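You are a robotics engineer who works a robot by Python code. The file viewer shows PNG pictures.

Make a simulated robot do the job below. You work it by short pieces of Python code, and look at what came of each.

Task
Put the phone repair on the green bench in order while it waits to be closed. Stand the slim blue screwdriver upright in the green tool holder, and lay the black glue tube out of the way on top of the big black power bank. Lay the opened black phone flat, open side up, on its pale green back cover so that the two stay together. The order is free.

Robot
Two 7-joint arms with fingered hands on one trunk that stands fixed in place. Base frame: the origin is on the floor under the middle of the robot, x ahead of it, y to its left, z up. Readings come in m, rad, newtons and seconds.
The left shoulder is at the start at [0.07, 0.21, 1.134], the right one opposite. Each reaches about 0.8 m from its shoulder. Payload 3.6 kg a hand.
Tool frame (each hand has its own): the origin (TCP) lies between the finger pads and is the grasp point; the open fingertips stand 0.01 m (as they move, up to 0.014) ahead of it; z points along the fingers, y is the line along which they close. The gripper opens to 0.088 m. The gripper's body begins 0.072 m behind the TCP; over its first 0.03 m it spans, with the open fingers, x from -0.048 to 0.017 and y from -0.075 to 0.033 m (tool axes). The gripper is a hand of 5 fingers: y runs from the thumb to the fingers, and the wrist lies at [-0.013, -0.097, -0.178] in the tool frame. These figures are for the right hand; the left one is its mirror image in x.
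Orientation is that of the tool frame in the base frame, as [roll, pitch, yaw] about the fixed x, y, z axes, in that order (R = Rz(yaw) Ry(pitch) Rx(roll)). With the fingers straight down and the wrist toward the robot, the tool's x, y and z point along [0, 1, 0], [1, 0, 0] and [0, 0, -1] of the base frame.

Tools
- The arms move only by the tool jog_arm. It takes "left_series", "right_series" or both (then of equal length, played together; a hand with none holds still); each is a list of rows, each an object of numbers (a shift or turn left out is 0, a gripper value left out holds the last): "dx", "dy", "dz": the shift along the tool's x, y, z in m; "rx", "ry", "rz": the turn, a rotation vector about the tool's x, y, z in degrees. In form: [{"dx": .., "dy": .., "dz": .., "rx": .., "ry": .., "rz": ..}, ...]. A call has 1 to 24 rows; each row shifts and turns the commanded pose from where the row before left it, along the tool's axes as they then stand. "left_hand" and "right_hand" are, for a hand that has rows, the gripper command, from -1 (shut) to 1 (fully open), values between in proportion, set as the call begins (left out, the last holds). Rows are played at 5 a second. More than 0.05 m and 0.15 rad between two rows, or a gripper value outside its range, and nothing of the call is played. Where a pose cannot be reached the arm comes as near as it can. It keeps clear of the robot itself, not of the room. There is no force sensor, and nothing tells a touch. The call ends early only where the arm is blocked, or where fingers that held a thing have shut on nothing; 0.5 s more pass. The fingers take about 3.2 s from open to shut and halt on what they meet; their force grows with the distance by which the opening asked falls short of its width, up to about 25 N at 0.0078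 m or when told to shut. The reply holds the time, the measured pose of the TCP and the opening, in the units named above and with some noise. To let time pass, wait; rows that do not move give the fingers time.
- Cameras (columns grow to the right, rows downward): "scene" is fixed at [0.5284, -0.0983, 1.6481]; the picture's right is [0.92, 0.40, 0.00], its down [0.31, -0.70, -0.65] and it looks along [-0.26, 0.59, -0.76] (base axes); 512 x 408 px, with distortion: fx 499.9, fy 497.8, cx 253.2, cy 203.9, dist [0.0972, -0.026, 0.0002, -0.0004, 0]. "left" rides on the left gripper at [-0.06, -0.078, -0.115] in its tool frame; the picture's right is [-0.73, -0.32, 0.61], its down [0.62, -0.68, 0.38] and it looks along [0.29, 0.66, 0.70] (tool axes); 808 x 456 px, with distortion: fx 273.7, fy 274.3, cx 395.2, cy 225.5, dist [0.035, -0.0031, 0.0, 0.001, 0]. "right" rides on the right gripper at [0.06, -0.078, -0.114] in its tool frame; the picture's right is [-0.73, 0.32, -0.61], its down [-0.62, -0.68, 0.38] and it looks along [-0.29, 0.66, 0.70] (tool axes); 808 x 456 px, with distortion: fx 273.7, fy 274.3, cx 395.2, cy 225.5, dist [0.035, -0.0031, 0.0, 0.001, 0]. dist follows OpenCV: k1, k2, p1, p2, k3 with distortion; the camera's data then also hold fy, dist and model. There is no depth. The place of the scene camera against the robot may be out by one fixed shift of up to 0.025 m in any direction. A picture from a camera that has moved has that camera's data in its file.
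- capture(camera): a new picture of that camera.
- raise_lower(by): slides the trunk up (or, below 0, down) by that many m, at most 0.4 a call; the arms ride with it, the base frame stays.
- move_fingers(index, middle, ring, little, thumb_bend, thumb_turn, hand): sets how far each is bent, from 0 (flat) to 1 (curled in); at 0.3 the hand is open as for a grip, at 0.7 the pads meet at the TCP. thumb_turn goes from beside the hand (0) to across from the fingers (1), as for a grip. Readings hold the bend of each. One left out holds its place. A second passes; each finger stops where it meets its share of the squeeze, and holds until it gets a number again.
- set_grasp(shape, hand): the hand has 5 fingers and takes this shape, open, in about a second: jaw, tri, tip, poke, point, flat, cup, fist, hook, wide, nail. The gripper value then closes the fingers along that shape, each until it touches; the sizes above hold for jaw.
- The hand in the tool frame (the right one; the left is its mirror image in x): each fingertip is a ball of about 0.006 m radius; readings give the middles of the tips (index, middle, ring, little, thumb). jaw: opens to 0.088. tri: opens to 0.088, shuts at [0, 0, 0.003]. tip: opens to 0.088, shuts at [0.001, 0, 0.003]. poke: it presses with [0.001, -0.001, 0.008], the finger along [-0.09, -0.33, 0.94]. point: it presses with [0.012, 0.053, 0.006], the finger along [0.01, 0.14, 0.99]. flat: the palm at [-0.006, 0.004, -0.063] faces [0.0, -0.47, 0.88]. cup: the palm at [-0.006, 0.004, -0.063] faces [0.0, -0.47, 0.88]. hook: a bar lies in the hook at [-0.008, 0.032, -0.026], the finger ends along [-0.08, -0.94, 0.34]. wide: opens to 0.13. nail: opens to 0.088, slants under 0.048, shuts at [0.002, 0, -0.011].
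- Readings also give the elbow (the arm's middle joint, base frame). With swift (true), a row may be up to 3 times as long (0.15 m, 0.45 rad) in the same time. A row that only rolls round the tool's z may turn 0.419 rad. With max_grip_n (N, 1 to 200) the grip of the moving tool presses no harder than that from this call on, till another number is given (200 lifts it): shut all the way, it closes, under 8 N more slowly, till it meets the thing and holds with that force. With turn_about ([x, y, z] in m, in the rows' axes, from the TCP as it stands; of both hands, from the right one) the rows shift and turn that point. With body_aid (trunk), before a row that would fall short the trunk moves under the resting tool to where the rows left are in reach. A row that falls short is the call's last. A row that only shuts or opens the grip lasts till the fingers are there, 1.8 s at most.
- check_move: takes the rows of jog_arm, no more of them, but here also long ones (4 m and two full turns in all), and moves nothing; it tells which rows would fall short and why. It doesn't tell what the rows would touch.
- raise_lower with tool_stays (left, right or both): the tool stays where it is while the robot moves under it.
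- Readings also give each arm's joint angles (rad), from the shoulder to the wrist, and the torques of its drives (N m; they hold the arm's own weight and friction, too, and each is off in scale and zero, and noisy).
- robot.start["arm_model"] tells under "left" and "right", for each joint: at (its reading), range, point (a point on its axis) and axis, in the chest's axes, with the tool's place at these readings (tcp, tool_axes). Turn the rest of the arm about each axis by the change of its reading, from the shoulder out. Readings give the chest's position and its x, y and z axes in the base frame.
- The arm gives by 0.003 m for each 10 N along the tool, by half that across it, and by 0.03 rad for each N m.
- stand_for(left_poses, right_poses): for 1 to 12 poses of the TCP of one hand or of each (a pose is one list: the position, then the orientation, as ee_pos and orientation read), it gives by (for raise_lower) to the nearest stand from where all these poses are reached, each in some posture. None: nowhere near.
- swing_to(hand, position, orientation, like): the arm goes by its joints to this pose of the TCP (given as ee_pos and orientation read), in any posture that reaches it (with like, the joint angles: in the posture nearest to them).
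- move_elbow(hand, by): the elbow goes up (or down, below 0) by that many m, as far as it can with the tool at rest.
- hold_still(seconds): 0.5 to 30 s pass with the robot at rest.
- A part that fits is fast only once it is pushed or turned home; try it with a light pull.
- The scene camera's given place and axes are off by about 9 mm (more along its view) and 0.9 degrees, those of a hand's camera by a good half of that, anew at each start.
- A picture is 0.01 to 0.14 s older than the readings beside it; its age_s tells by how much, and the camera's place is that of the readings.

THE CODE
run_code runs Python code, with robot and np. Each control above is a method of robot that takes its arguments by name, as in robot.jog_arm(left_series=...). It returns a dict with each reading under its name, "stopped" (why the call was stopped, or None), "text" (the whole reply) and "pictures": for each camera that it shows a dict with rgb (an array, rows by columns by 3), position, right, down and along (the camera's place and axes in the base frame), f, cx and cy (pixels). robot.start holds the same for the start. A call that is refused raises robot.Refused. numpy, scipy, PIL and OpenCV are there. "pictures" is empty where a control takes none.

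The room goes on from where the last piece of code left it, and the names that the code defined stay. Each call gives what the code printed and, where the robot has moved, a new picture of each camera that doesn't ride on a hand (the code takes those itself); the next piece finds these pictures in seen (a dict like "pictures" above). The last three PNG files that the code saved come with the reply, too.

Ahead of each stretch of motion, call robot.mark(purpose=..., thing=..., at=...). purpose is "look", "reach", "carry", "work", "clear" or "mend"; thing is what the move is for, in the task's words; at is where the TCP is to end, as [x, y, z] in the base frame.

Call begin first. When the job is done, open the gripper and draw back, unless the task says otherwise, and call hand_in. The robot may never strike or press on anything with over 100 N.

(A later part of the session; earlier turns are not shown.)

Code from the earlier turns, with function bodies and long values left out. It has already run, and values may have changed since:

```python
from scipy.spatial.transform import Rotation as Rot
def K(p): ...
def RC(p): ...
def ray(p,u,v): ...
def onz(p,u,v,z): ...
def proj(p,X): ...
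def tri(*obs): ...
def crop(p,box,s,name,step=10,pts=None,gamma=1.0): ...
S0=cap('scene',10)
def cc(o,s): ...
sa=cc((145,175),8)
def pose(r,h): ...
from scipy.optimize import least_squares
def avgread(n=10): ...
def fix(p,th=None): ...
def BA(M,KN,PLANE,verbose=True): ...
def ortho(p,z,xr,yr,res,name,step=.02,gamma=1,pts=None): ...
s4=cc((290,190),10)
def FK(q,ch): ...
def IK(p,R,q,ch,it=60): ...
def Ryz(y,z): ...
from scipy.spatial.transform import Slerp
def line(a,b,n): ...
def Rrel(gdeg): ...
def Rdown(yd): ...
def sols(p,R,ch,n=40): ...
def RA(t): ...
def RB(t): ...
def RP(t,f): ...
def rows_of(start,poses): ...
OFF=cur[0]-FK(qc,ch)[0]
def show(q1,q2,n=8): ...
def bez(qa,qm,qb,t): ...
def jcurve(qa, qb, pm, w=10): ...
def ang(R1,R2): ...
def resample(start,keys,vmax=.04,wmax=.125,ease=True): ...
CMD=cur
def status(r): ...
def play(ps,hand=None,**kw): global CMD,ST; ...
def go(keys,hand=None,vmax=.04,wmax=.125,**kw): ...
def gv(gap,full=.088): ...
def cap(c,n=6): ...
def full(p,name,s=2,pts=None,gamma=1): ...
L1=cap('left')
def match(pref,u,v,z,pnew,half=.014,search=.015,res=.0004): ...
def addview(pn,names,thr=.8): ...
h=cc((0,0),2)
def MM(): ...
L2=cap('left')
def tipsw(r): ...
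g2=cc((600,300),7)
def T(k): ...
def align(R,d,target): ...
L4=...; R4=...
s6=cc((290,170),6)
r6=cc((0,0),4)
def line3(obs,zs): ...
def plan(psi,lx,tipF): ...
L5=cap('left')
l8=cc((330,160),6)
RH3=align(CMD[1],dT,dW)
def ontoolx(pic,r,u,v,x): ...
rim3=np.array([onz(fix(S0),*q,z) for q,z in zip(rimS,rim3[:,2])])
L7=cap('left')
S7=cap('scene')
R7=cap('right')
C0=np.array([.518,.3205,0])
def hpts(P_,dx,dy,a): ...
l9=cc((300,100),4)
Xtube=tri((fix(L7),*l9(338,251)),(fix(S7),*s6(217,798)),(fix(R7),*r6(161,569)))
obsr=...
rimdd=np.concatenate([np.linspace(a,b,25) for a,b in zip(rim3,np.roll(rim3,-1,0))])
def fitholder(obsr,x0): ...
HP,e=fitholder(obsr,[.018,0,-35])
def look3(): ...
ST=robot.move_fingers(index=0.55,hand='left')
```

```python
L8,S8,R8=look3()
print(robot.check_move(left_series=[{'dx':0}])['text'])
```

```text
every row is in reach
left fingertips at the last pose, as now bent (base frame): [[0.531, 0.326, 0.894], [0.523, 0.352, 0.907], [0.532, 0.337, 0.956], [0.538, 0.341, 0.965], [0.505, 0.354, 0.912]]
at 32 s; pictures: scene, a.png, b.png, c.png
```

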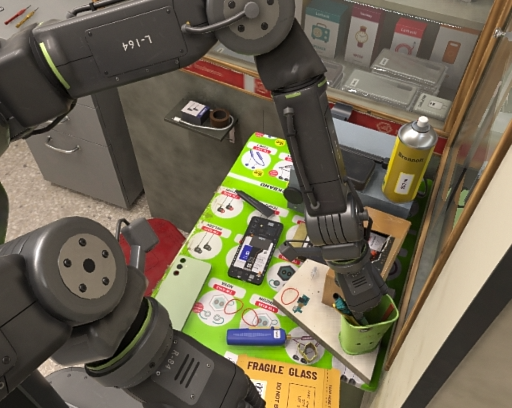

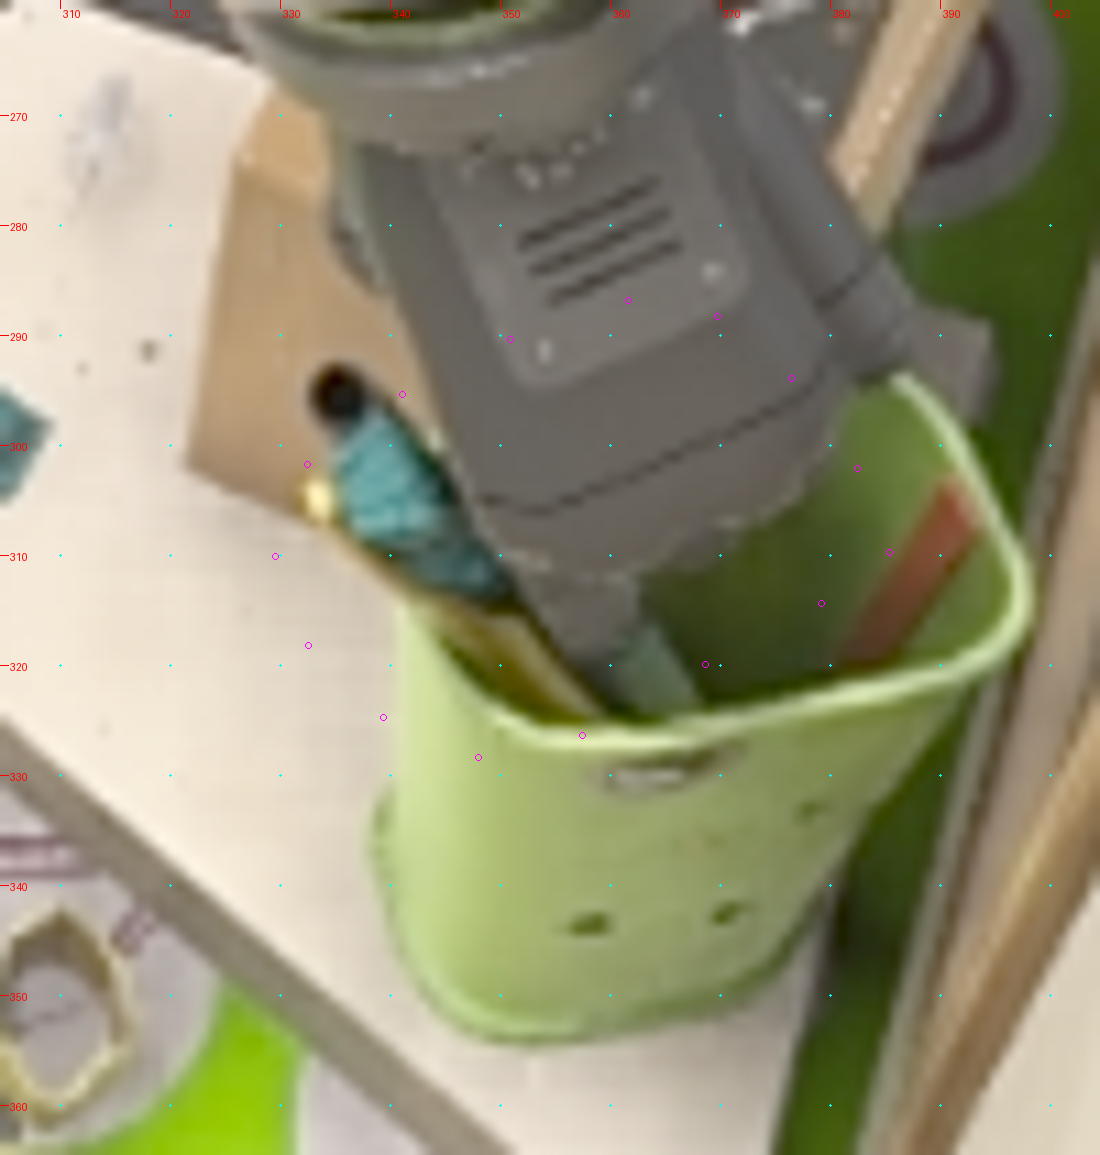

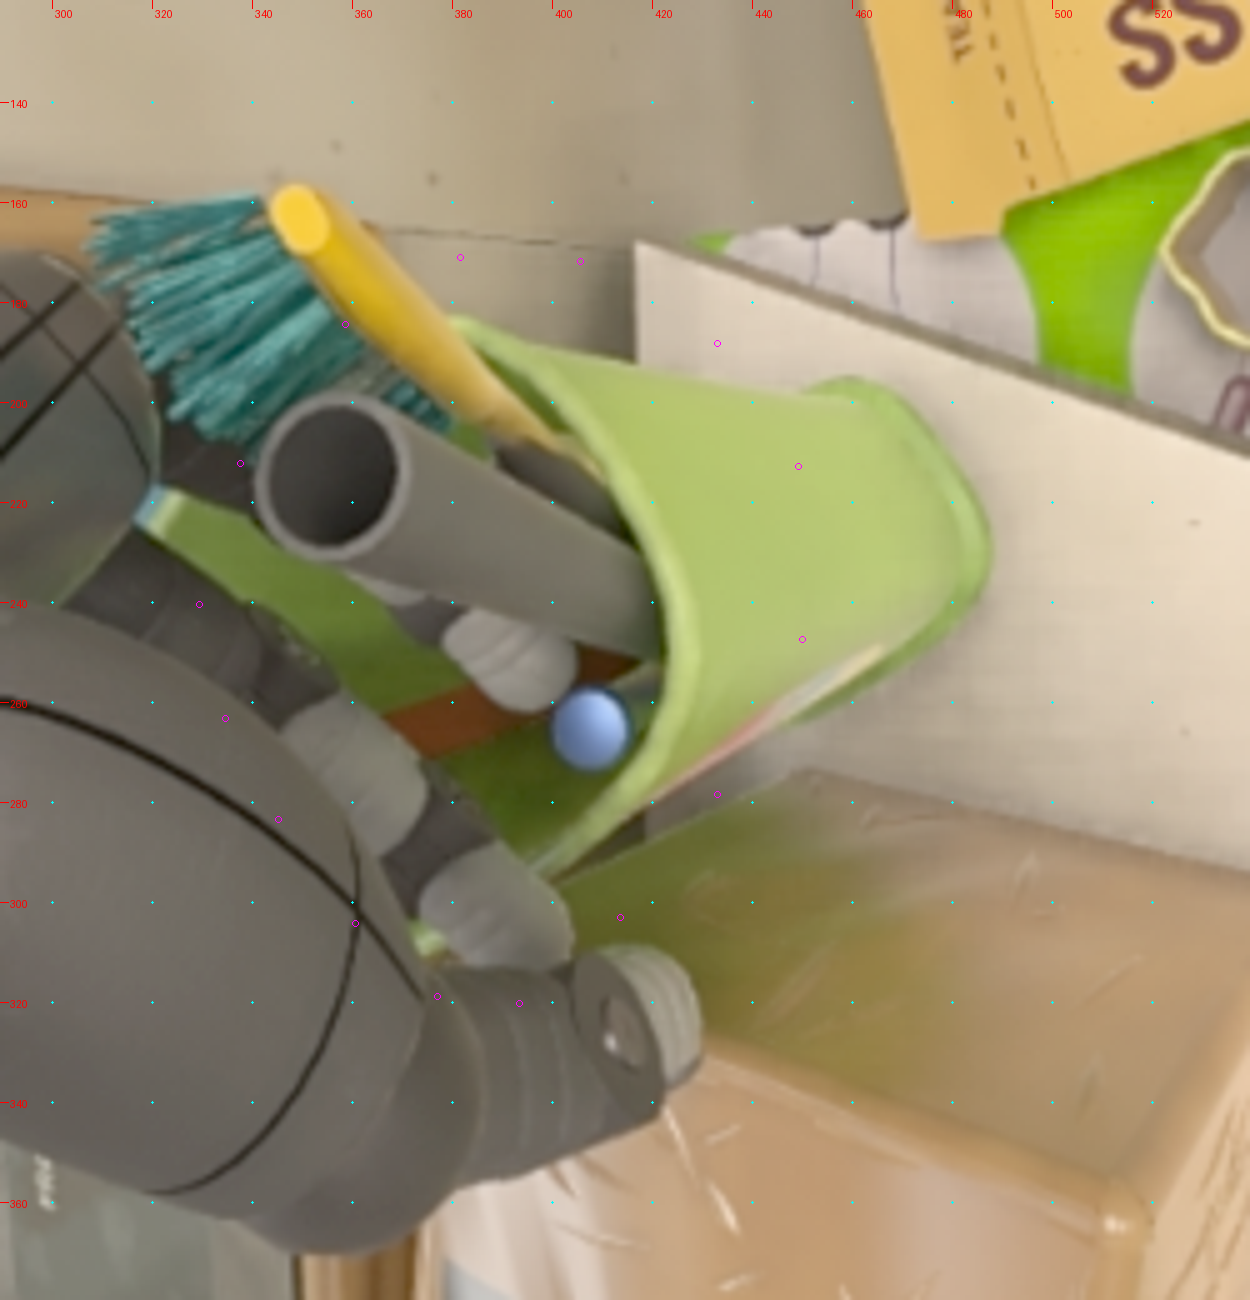

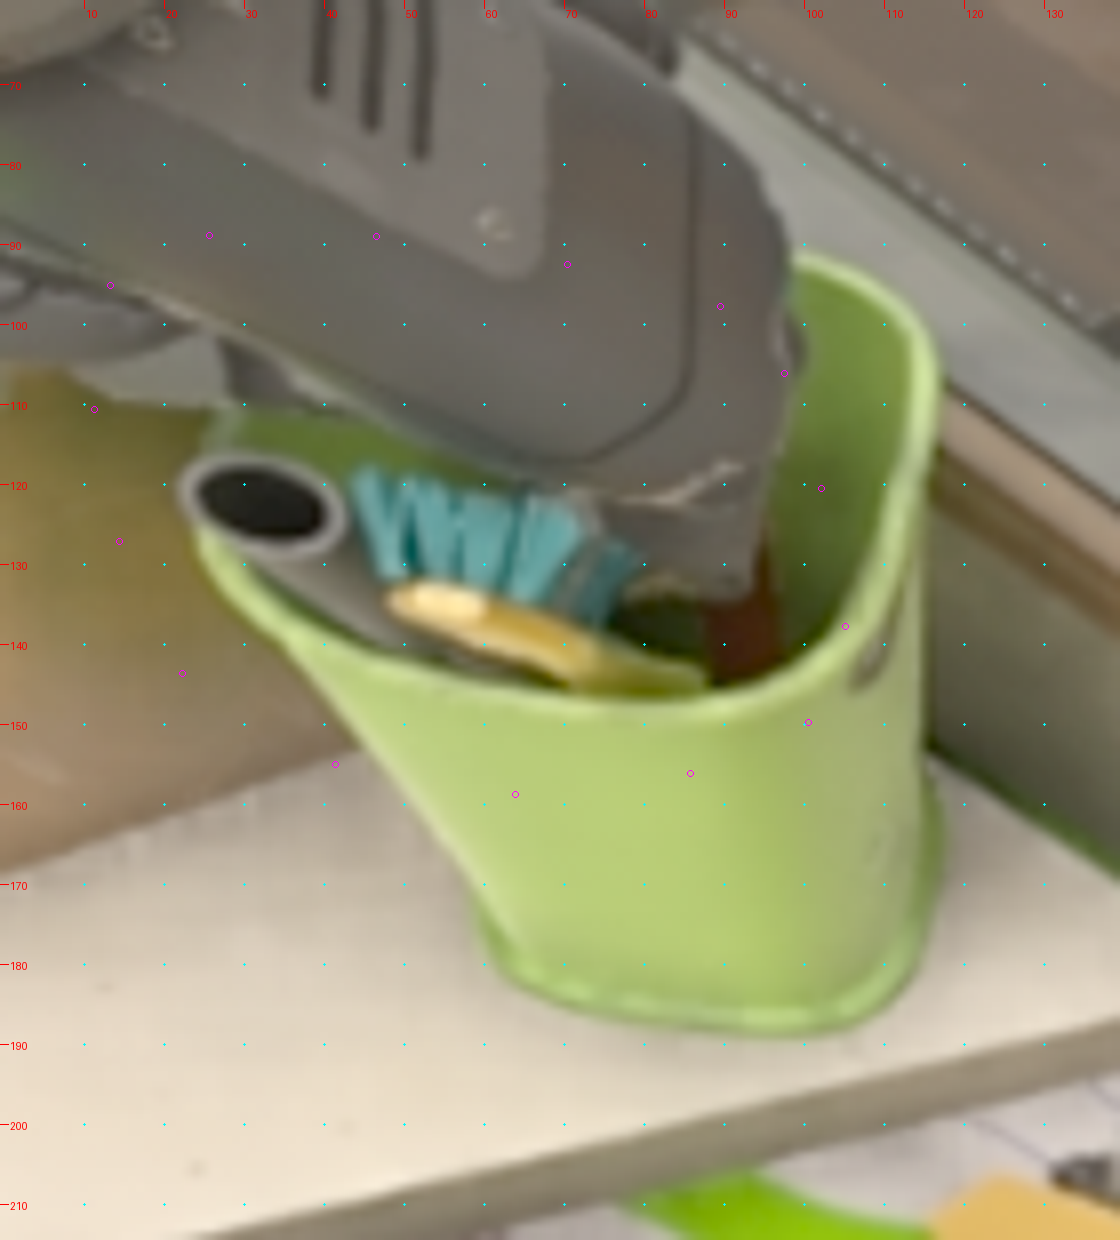

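```python
robot.mark(purpose='mend',thing='green tool holder',at=[0.522,0.347,0.975])
p0=CMD[0].copy()
play([(p0+[-.002,.002,.014],RH3),(p0+[0,.004,.036],RH3),(p0+[0,.005,.06],RH3),(p0+[0,.005,.073],RH3)])
L9,S9,R9=look3();ST9=ST
```

```text
t 33.5 stopped None pos [0.5175 0.346  0.9795] err [-0.003  -0.001   0.0045] rot 0.0074 gap 0.027 
 q [-0.962, 2.386, 0.312, 1.775, 1.504, -0.464, 0.066] tq [14.64, 5.75, 5.75, -2.53, -0.06, 0.15, -0.09] 
 tips [[-0.0054, 0.0241, 0.0033], [0.0105, -0.0029, 0.0049], [0.0211, -0.0064, -0.0464], [0.0314, -0.0071, -0.0523], [-0.0009, -0.019, 0.003]] [0.55, 0.71, 0.95, 0.96, 0.6, 1.0] chest [0.0039, 0.0011, 1.2727]
at 33 s; pictures: scene, a.png, b.png, c.png
```

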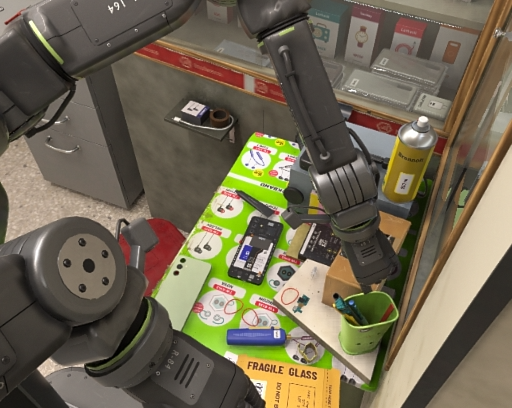

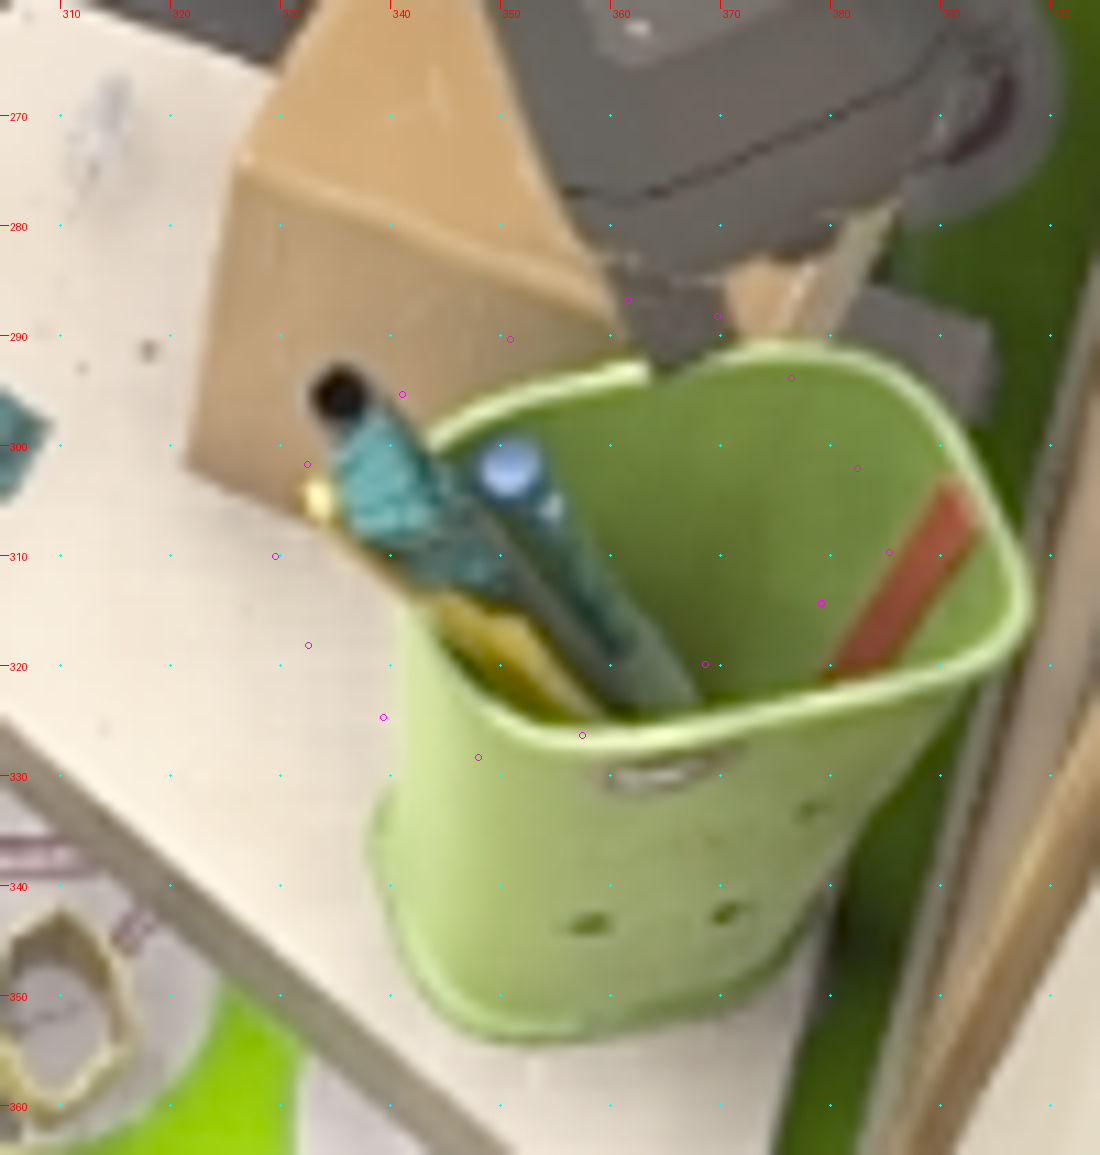

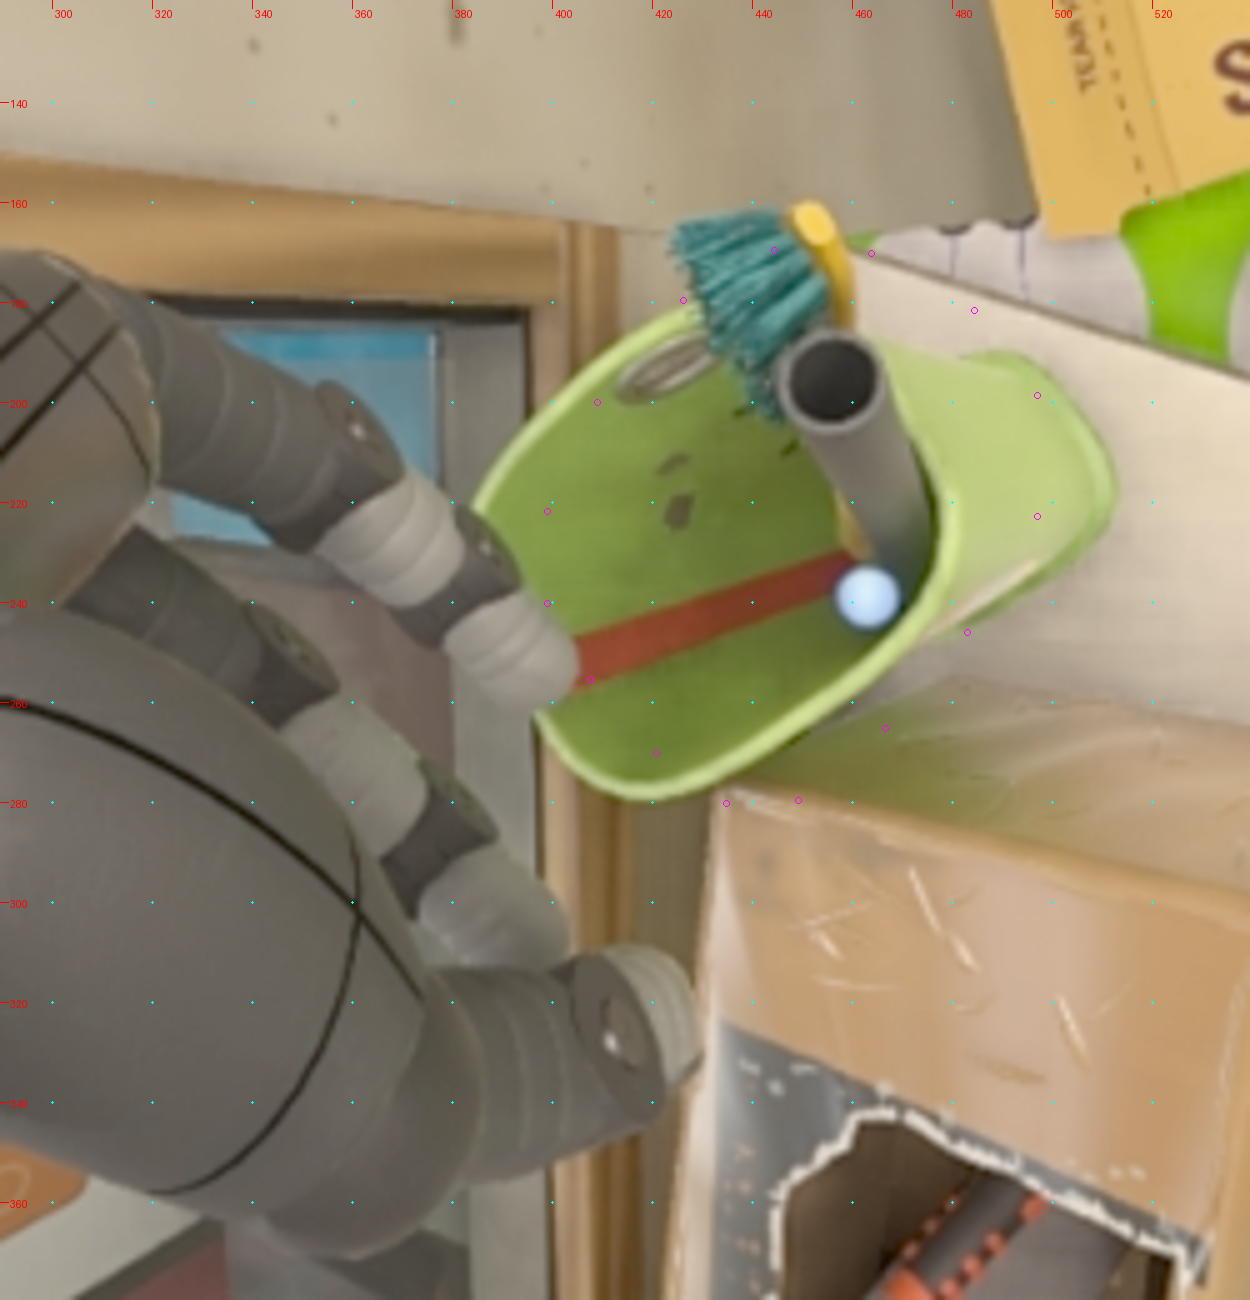

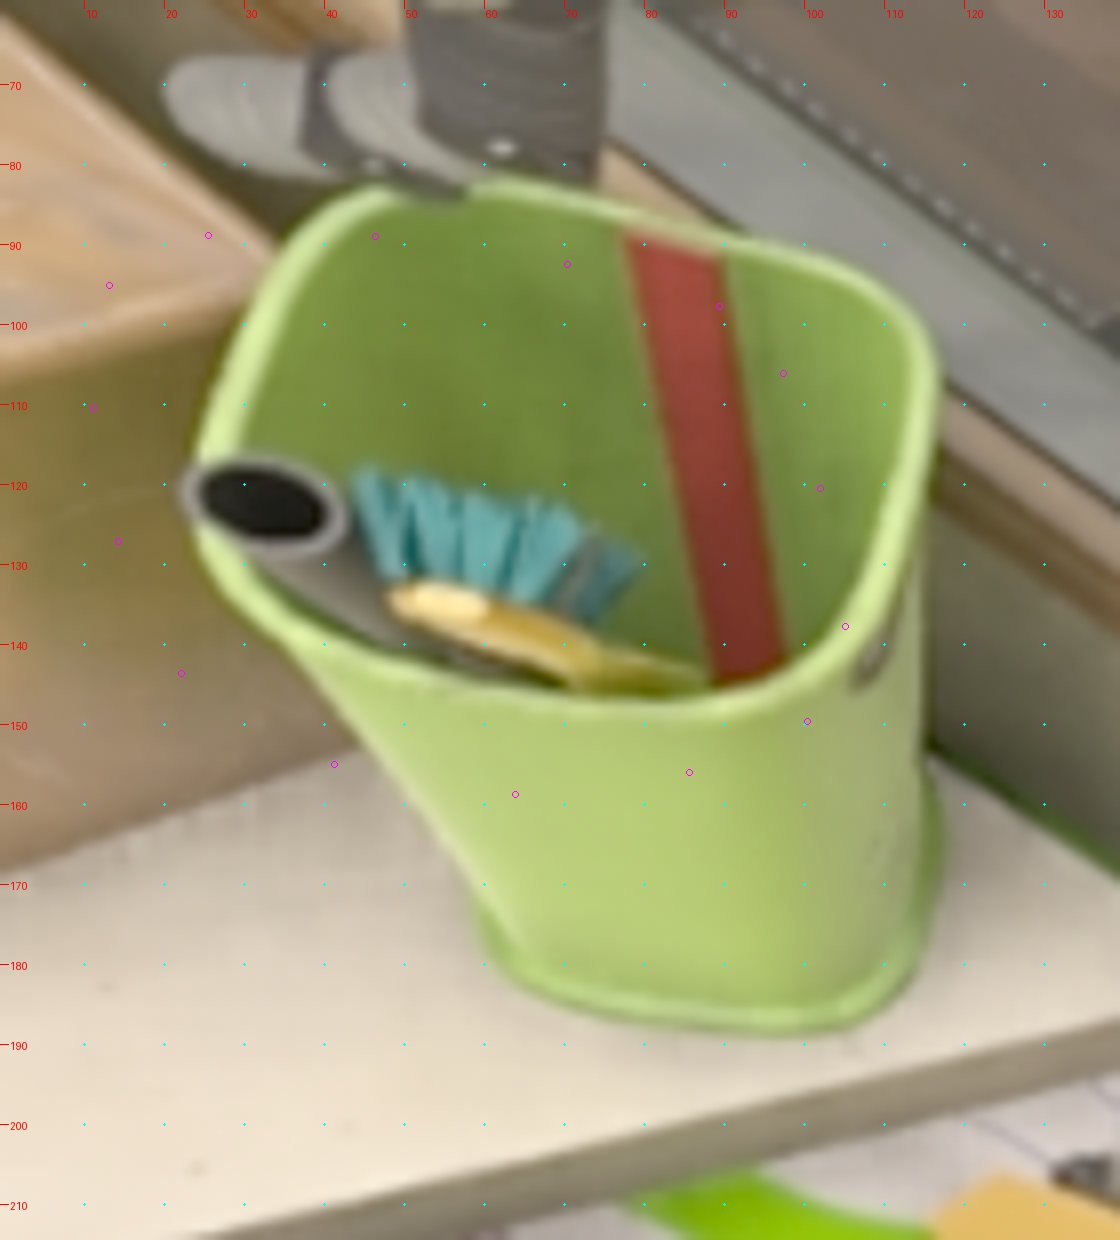

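```python
sA=cc((305,260),11);lA=cc((290,120),5);rA=cc((0,60),8)
obsr=[(S9,sA(*q)) for q in [(440,432),(520,393),(620,372),(780,350),(880,368),(950,432),(1000,525),(1022,600),(985,662),(860,690),(720,723),(600,742),(500,718),(425,625)]]+[(R9,rA(*q)) for q in [(220,430),(265,300),(350,205),(520,188),(700,235),(860,280),(925,370),(900,520),(850,640),(740,700),(600,707),(400,672),(260,615)]]+[(L9,lA(*q)) for q in [(670,322),(570,390),(490,490),(560,750),(640,792),(760,748),(880,665),(945,560),(925,450)]]
HP,e=fitholder(obsr,[.038,.008,-48]);print(HP,e);HR=hpts(rim3,*HP);print(HR)
Xe,e=tri((fix(S9),*sA(510,467)),(fix(L9),*lA(868,597)),(fix(L8),*lA(591,729)));print('cap',Xe,e)
dd=ray(fix(L9),*lA(868,597))[1];print(dd,np.degrees(np.arccos(-dd[2])),Xe+.12*dd)
print(line3([(S9,sA(510,467),sA(662,700)),(L8,lA(591,729),lA(655,675))],[.895,.785]))
print('tube',tri((fix(S9),*sA(338,395)),(fix(L9),*lA(832,380)),(fix(R9),*rA(262,503)))[0],'brush',tri((fix(S9),*sA(317,497)),(fix(L9),*lA(812,223)),(fix(R9),*rA(440,602)))[0])
# cabinet frame features: L5 and R4 / L9
print('glass corner',tri((fix(L5),*l8(428,160)),(fix(L9),*lA(530,310)),(fix(L4),*h(948,515))))
print('glass corner R',tri((fix(L5),*l8(428,160)),(fix(L4),*h(948,515)),(fix(R4),*r6(620,540))))
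full(L9,'a.png',gamma=.8)
```

```text
[  0.0329   0.0066 -48.7015] [0.5 0.2 0.3 0.4 1.  1.2 1.6 2.2 0.4 0.6 1.2 0.9 0.2 1.  1.4 0.7 1.1 0.6 1.2 0.8 0.1 2.  2.7 2.  1.1 0.5 2.  1.1 1.7 2.1 1.4 1.1 1.3 1.5 1.3 1.3]
[[0.5734 0.3666 0.896 ]
 [0.56   0.368  0.896 ]
 [0.542  0.3592 0.896 ]
 [0.5254 0.3478 0.896 ]
 [0.5111 0.3345 0.896 ]
 [0.5064 0.3186 0.896 ]
 [0.5112 0.3046 0.896 ]
 [0.5215 0.2924 0.9   ]
 [0.5347 0.2867 0.902 ]
 [0.5488 0.2892 0.907 ]
 [0.5656 0.2998 0.912 ]
 [0.5832 0.3129 0.909 ]
 [0.5956 0.3271 0.9   ]
 [0.5923 0.3417 0.898 ]
 [0.5837 0.3564 0.897 ]]
cap [0.5221 0.3324 0.8922] [np.float64(0.00035607536710727196), np.float64(0.0008889748648091899), np.float64(0.0006047928474386446)]
[ 0.4157  0.1589 -0.8955] 26.421992471142705 [0.5719 0.3515 0.7847]
[[0.5213 0.332  0.895 ]
 [0.575  0.3453 0.785 ]]
tube [0.4978 0.2992 0.951 ] brush [0.4996 0.2827 0.9512]
glass corner (array([0.6196, 0.2819, 0.8506]), [np.float64(0.0011369737385518292), np.float64(0.0010663340693384312), np.float64(0.001010275123554215)])
glass corner R (array([0.6038, 0.2837, 0.8741]), [np.float64(0.0007570629103158933), np.float64(0.0005594932851377982), np.float64(0.0005208780271897087)])
at 33 s; pictures: a.png
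```

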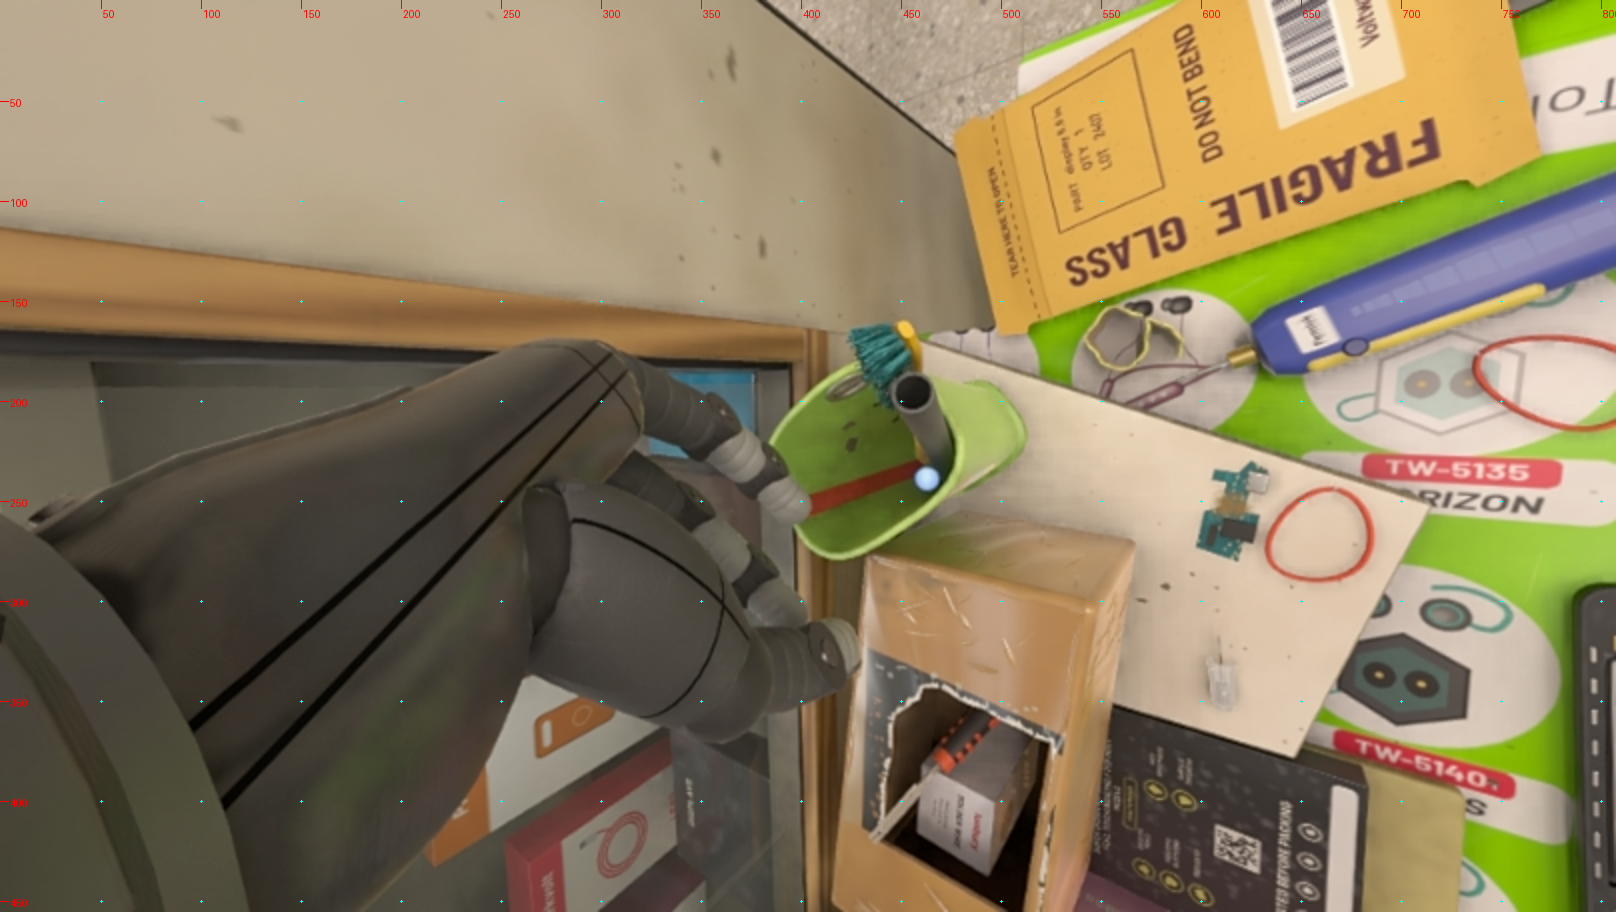

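```python
print('box far',tri((fix(L9),*lA(718,790)),(fix(S0),*s4(840,1040)),(fix(L5),*l8(637,643))))
print('box near',tri((fix(L9),*h(1092,604)),(fix(S0),*s4(372,848)),(fix(L5),*l8(1198,768))))
print('box bottom',onz(fix(L9),*h(1134,540),.78),onz(fix(L9),*h(960,511),.78))
Hc=C0+[HP[0],HP[1],0];RG=Rdown(HP[2]);pG=Hc-.008*RG[:,0];pG[2]=.883;print(pG)
RE=Rdown(-4);pE=np.array([.524,.3185,.883])-.008*RE[:,0]
for dz in (.06,.08,.1):
    u=np.array([0,0,dz])
    ks=[(np.array([.53,.335,.985]),Slerp([0,1],Rot.from_matrix([CMD[1],RG]))(.6).as_matrix()),(pG+[0,0,.1],RG),(pG+u,RG),(pG+u-[0,0,.015],RG),(pE+u,RE),(pE+u-[0,0,.015],RE)]
    print(dz,robot.check_move(left_series=rows_of(CMD,ks))['text'].split('\n')[0])
ks=[(np.array([.53,.335,.985]),Slerp([0,1],Rot.from_matrix([CMD[1],RG]))(.6).as_matrix()),(pG+[0,0,.06],RG),(pG,RG),(pE,RE),(pE-[0,0,.015],RE)]
print(robot.check_move(left_series=rows_of(CMD,ks))['text'].split('\n')[0])
```

```text
box far (array([0.5527, 0.3679, 0.8851]), [np.float64(0.0018717415775634015), np.float64(0.0003692312921306074), np.float64(0.0015292236488299261)])
box near (array([0.468 , 0.3735, 0.8819]), [np.float64(0.001383964747295085), np.float64(0.0009112410662185977), np.float64(0.0005945509127856702)])
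box bottom [0.4675 0.3741 0.78  ] [0.5529 0.3698 0.78  ]
[0.5448 0.3219 0.883 ]
0.06 left hand would fall short: row 3, 4, 5, 6 (row 3: joint 1, 5 at its end (1 is at the shoulder); short by 0.016 m and 0.0 rad; another posture of the arm reaches the last pose; with body_aid the robot looks for a place from which the rows are in reach)
0.08 left hand would fall short: row 4, 5, 6 (row 4: joint 1, 5 at its end (1 is at the shoulder); short by 0.011 m and 0.0 rad; another posture of the arm reaches the last pose; with body_aid the robot looks for a place from which the rows are in reach)
0.1 left hand would fall short: row 5, 6 (row 5: joint 2, 5 at its end (1 is at the shoulder); short by 0.005 m and 0.122 rad; another posture of the arm reaches the last pose; with body_aid the robot looks for a place from which the rows are in reach)
left hand would fall short: row 2, 3, 4, 5 (row 2: joint 1, 5 at its end (1 is at the shoulder); short by 0.009 m and 0.035 rad; another posture of the arm reaches the last pose; with body_aid the robot looks for a place from which the rows are in reach)
at 33 s; pictures: scene
```

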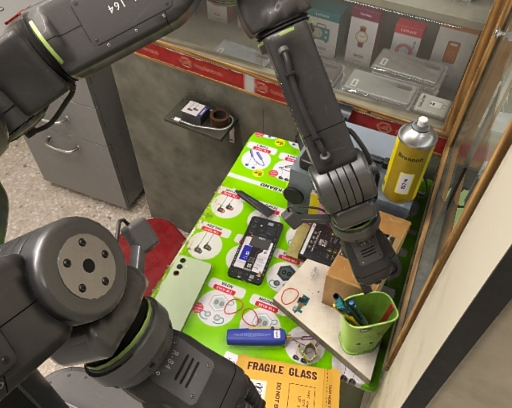

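```python
ch=np.array(ST['chest position'])+OFF;qc=np.array(ST['left_joint angles']);print(FK(qc,ch)[0],ST['left_ee_pos'])
pA=pG+[-.012,.005,.105]
for q1 in (.7,1.0,1.4):
    qt,e=IK(pA,RG,[q1,1.15,-q1-.15,1.7,1.5,-.8,-.4],ch);print(qt,e)
    show(qc,qt,6)
    q=qt
    for P_,R_ in [(pG,RG),(pE,RE),(pE+[0,0,.1],RE)]:
        q,e=IK(P_,R_,q,ch);print('   ',q,round(e,4))
```

```text
[0.5189 0.3448 0.9793] [0.5175, 0.346, 0.9795]
[ 0.7871  1.1296 -0.8553  1.5802  1.6232 -1.0066 -0.6193] 8.187330216416059e-07
0.0 [0.519 0.345 0.979] z [-0.05  0.47 -0.88] y [ 0.7  -0.61 -0.37] el [0.28 0.41 1.38] wr [0.47 0.33 1.18]
0.17 [0.506 0.462 1.036] z [-0.07  0.51 -0.86] y [ 0.84 -0.44 -0.33] el [0.21 0.46 1.39] wr [0.44 0.42 1.23]
0.33 [0.468 0.531 1.049] z [-0.11  0.45 -0.88] y [ 0.91 -0.32 -0.28] el [0.14 0.49 1.37] wr [0.41 0.49 1.24]
0.5 [0.443 0.544 1.025] z [-0.13  0.33 -0.94] y [ 0.93 -0.3  -0.23] el [0.11 0.51 1.32] wr [0.38 0.53 1.22]
0.67 [0.451 0.506 0.99 ] z [-0.1   0.19 -0.98] y [ 0.91 -0.38 -0.17] el [0.1  0.52 1.26] wr [0.39 0.52 1.18]
0.83 [0.487 0.428 0.972] z [-0.06  0.07 -1.  ] y [ 0.83 -0.55 -0.09] el [0.14 0.5  1.2 ] wr [0.42 0.48 1.16]
1.0 [0.533 0.327 0.988] z [ 0.  0. -1.] y [ 0.66 -0.75  0.  ] el [0.19 0.48 1.18] wr [0.48 0.41 1.17]
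    [ 0.6854  0.9656 -0.9074  1.3419  1.6073 -0.8576 -0.8062] 0.0
    [ 0.5217  1.0436 -0.8925  1.7489  0.6602 -0.8419  0.6989] 0.0
    [ 0.6574  1.1533 -0.8234  1.9268  0.8395 -1.0438  0.6749] 0.0
[ 0.9892  1.1823 -1.1411  1.5802  1.7266 -0.9056 -0.6322] 9.803370694231987e-07
0.0 [0.519 0.345 0.979] z [-0.05  0.47 -0.88] y [ 0.7  -0.61 -0.37] el [0.28 0.41 1.38] wr [0.47 0.33 1.18]
0.17 [0.502 0.471 1.039] z [-0.08  0.51 -0.86] y [ 0.84 -0.42 -0.33] el [0.2  0.46 1.4 ] wr [0.44 0.43 1.23]
0.33 [0.459 0.542 1.051] z [-0.12  0.44 -0.89] y [ 0.92 -0.29 -0.27] el [0.14 0.49 1.38] wr [0.4  0.5  1.24]
0.5 [0.433 0.552 1.022] z [-0.13  0.31 -0.94] y [ 0.94 -0.27 -0.22] el [0.1  0.51 1.32] wr [0.37 0.54 1.21]
0.67 [0.444 0.507 0.984] z [-0.1   0.15 -0.98] y [ 0.92 -0.36 -0.15] el [0.1  0.52 1.27] wr [0.38 0.53 1.17]
0.83 [0.485 0.425 0.969] z [-0.06  0.04 -1.  ] y [ 0.84 -0.54 -0.07] el [0.14 0.51 1.22] wr [0.42 0.48 1.15]
1.0 [0.533 0.327 0.988] z [ 0.  0. -1.] y [ 0.66 -0.75 -0.  ] el [0.2  0.48 1.2 ] wr [0.48 0.41 1.17]
    [ 0.853   1.0187 -1.1867  1.3419  1.7538 -0.7473 -0.8231] 0.0
    [ 0.7496  1.1063 -1.2039  1.7489  0.6636 -0.7613  0.8427] 0.0
    [ 0.9103  1.217  -1.1431  1.9268  0.8662 -0.9538  0.7683] 0.0
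[ 1.2884  1.2084 -1.5368  1.5802  1.8612 -0.7907 -0.667 ] 2.2473528301116238e-06
0.0 [0.519 0.345 0.979] z [-0.05  0.47 -0.88] y [ 0.7  -0.61 -0.37] el [0.28 0.41 1.38] wr [0.47 0.33 1.18]
0.17 [0.495 0.485 1.044] z [-0.09  0.51 -0.86] y [ 0.86 -0.4  -0.32] el [0.2  0.46 1.4 ] wr [0.43 0.44 1.23]
0.33 [0.444 0.558 1.051] z [-0.13  0.42 -0.9 ] y [ 0.93 -0.25 -0.25] el [0.13 0.49 1.38] wr [0.38 0.52 1.24]
0.5 [0.418 0.559 1.012] z [-0.13  0.25 -0.96] y [ 0.95 -0.23 -0.19] el [0.09 0.51 1.33] wr [0.35 0.55 1.2 ]
0.67 [0.436 0.503 0.971] z [-0.1   0.09 -0.99] y [ 0.93 -0.34 -0.12] el [0.1  0.52 1.27] wr [0.37 0.53 1.16]
0.83 [0.484 0.415 0.961] z [-0.05 -0.01 -1.  ] y [ 0.84 -0.54 -0.04] el [0.14 0.51 1.23] wr [0.42 0.48 1.14]
1.0 [0.533 0.327 0.988] z [ 0. -0. -1.] y [ 0.66 -0.75  0.  ] el [0.2  0.49 1.23] wr [0.48 0.41 1.17]
    [ 1.0958  1.0437 -1.5621  1.3419  1.9621 -0.6194 -0.8829] 0.0
    [ 1.0706  1.129  -1.6188  1.7489  0.6453 -0.6705  1.0225] 0.0
    [ 1.2769  1.2431 -1.5821  1.9268  0.8849 -0.8535  0.8747] 0.0
at 33 s; pictures: none, as the robot has not moved
```

```python
Sf,L1f,L2f=fix(S0),fix(L1),fix(L2)
c1=tri((Sf,*sa(983,343)),(L1f,*h(1373,533)));c2=tri((Sf,*sa(1043,290)),(L1f,*h(1402,591)));print(c1,c2)
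print('neck/cap',tri((Sf,*sa(727,125)),(L2f,*g2(1305,582))))
crop(S0,(222,178,285,225),20,'a.png',5,gamma=.6)
crop(L1,(670,230,808,320),10,'b.png',gamma=.6)
crop(S0,(290,130,390,200),14,'c.png',gamma=.55)
```

```text
(array([0.292 , 0.5386, 0.7632]), [np.float64(0.000625820330368765), np.float64(0.0006258203303685285)]) (array([0.3   , 0.5613, 0.7635]), [np.float64(0.0005850092559830572), np.float64(0.0005850092559830261)])
neck/cap (array([0.193 , 0.5828, 0.7644]), [np.float64(3.87478191388412e-05), np.float64(3.874781913886909e-05)])
at 33 s; pictures: a.png, b.png, c.png
```

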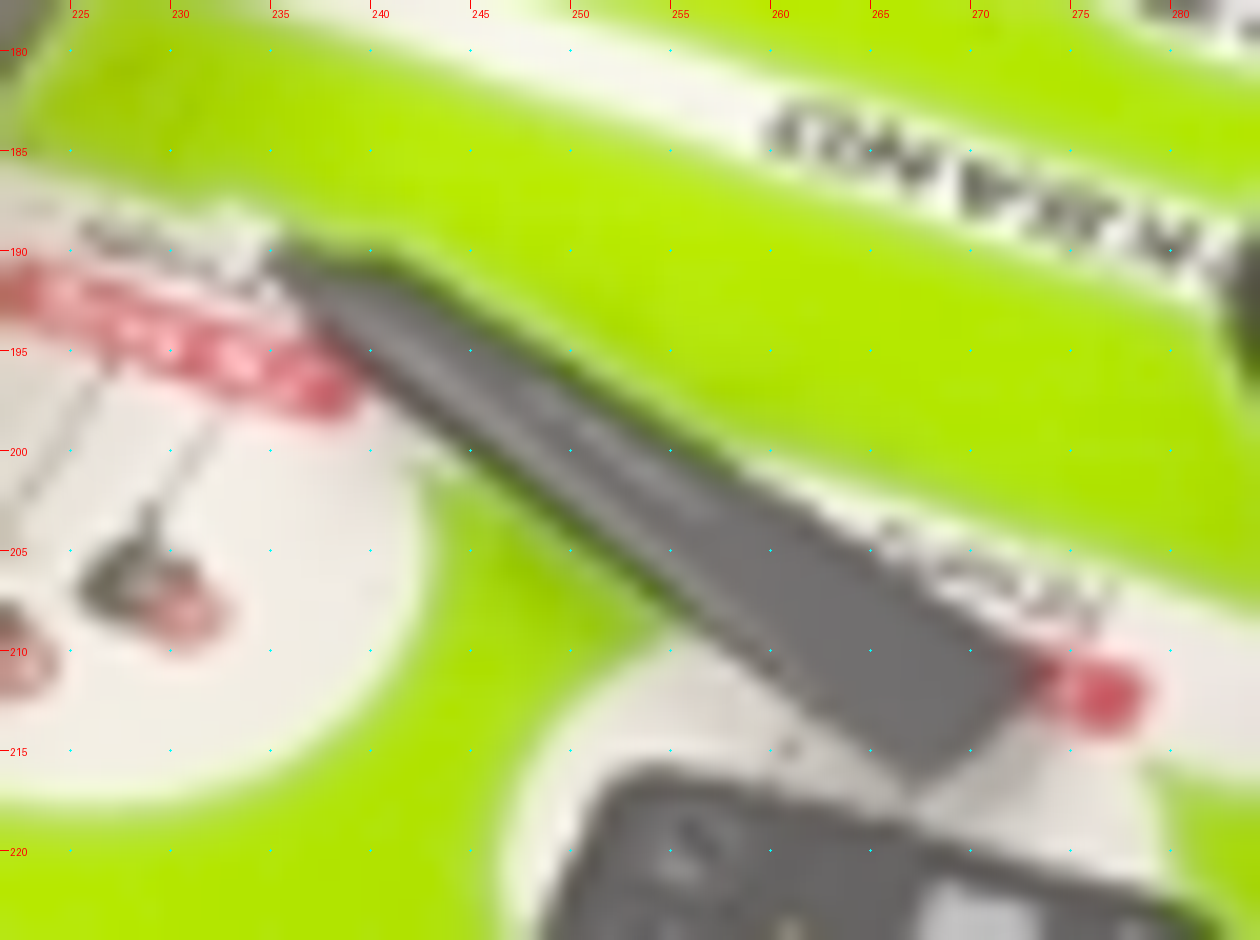

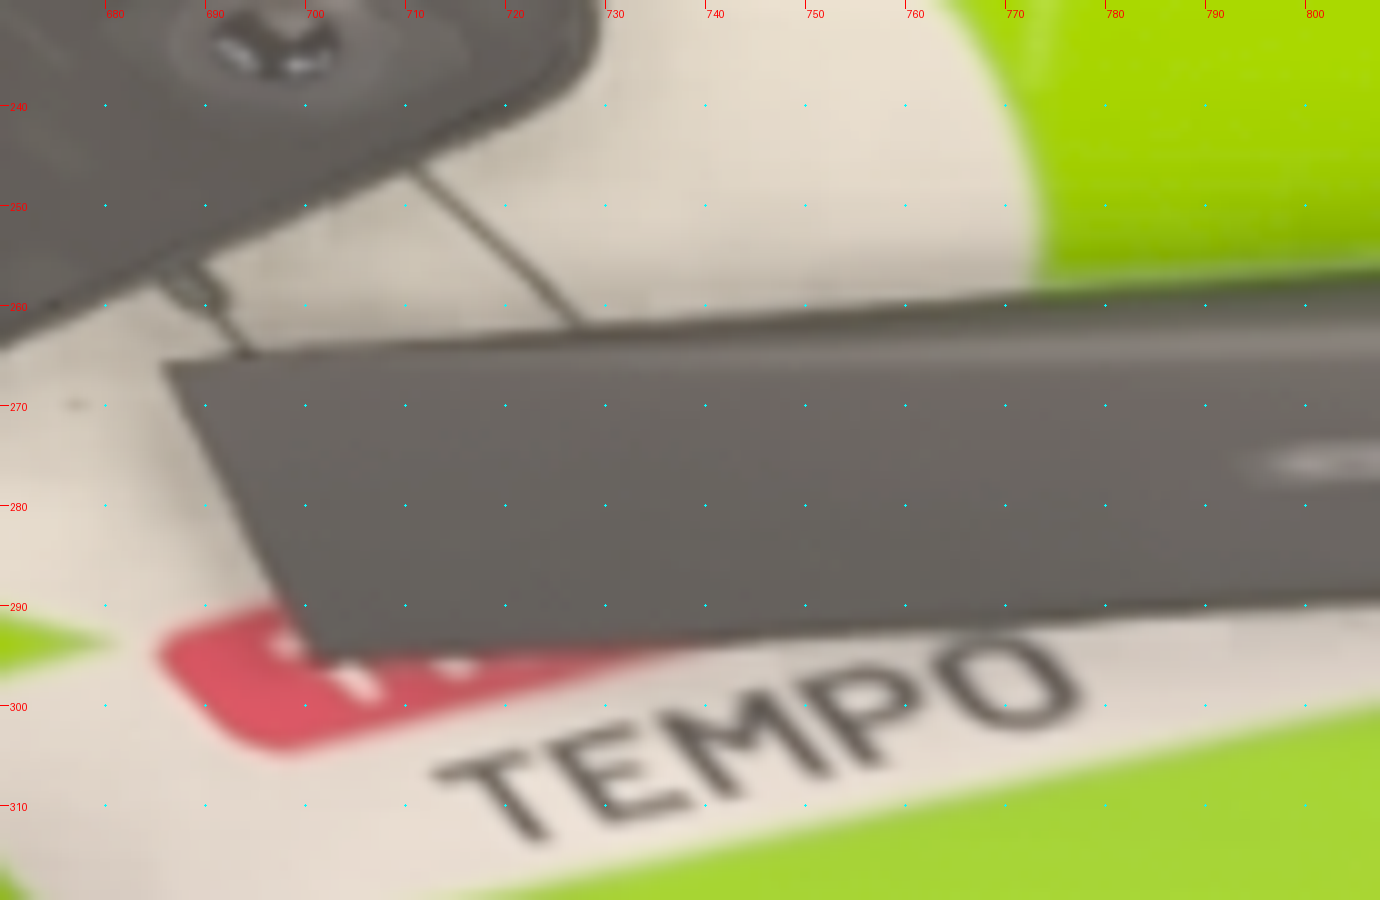

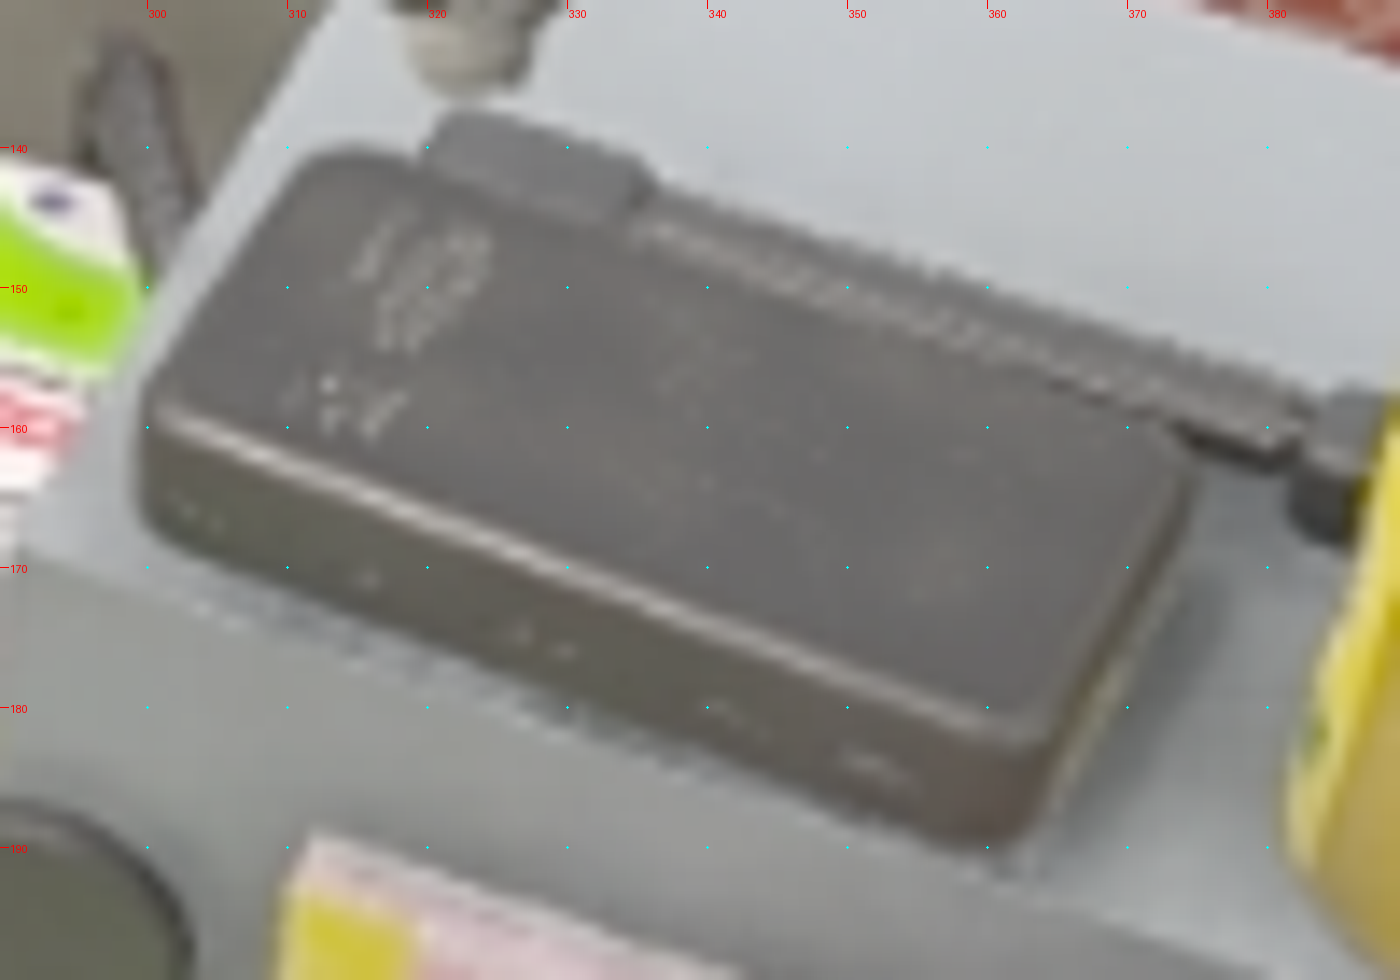

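```python
CMD=pose(ST,'left')
RT=Rdown(72.3);pT=np.array([.238,.5685,.767])
sB=cc((290,130),14)
print([onz(Sf,*sB(*q),.919) for q in [(140,405),(320,135),(1215,440),(1040,755)]])
for q1 in (0.0,.5,1.0):
    qt,e=IK(pT+[0,0,.075],RT,[q1,1.6,-q1-1.0,1.9,.3,-.9,2.4],ch);print(qt,e)
    qm=jcurve(qc,qt,[.34,.46,.99])
    path3=[FK(bez(qc,qm,qt,t),ch)[:2] for t in np.linspace(0,1,11)[1:]]
    if q1==.5:
        for p,R in path3: print(np.round(p,3),np.round(R[:,2],2),np.round(R[:,1],2))
    later=[(pT,RT),(pT+[0,0,.12],RT),([.30,.59,.97],RT),([.41,.62,.96],Rdown(80)),([.41,.62,.925],Rdown(80)),([.40,.61,.97],Rdown(80)),([.31,.48,.94],Rdown(25)),([.3,.45,.767],Rdown(4)),([.25,.37,.80],Rdown(4)),([.2,.3,.79],Rdown(4)),([.2,.3,.77],Rdown(4)),([.22,.31,.85],Rdown(4))]
    print(robot.check_move(left_series=rows_of(CMD,path3+later))['text'].split('\n')[0])
```

```text
[array([0.3373, 0.5906, 0.919 ]), array([0.3427, 0.6545, 0.919 ]), array([0.4811, 0.6435, 0.919 ]), array([0.4745, 0.5747, 0.919 ])]
[-0.0829  1.718  -1.0962  1.9305  0.2313 -0.8491  2.5686] 1.87459654081334e-07
every row is in reach
[ 0.4434  1.6997 -1.5629  1.9305  0.2464 -0.8674  2.4694] 1.278405953080852e-07
[0.474 0.372 0.993] [-0.14  0.47 -0.87] [ 0.78 -0.49 -0.39]
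[0.433 0.398 1.002] [-0.21  0.44 -0.87] [ 0.86 -0.33 -0.38]
[0.397 0.422 1.005] [-0.27  0.37 -0.89] [ 0.93 -0.15 -0.34]
[0.366 0.442 1.001] [-0.3   0.28 -0.91] [ 0.95  0.05 -0.29]
[0.34 0.46 0.99] [-0.29  0.18 -0.94] [ 0.94  0.26 -0.24]
[0.319 0.478 0.972] [-0.25  0.08 -0.96] [ 0.87  0.46 -0.19]
[0.3   0.497 0.947] [-0.19 -0.   -0.98] [ 0.75  0.64 -0.15]
[0.281 0.517 0.915] [-0.12 -0.05 -0.99] [ 0.61  0.79 -0.11]
[0.261 0.541 0.879] [-0.06 -0.05 -1.  ] [ 0.45  0.89 -0.07]
[0.238 0.568 0.842] [-0. -0. -1.] [0.3  0.95 0.  ]
every row is in reach
[ 0.9699  1.7167 -2.0304  1.9305  0.2588 -0.8865  2.373 ] 1.7258239337724838e-07
every row is in reach
at 33 s; pictures: scene
```

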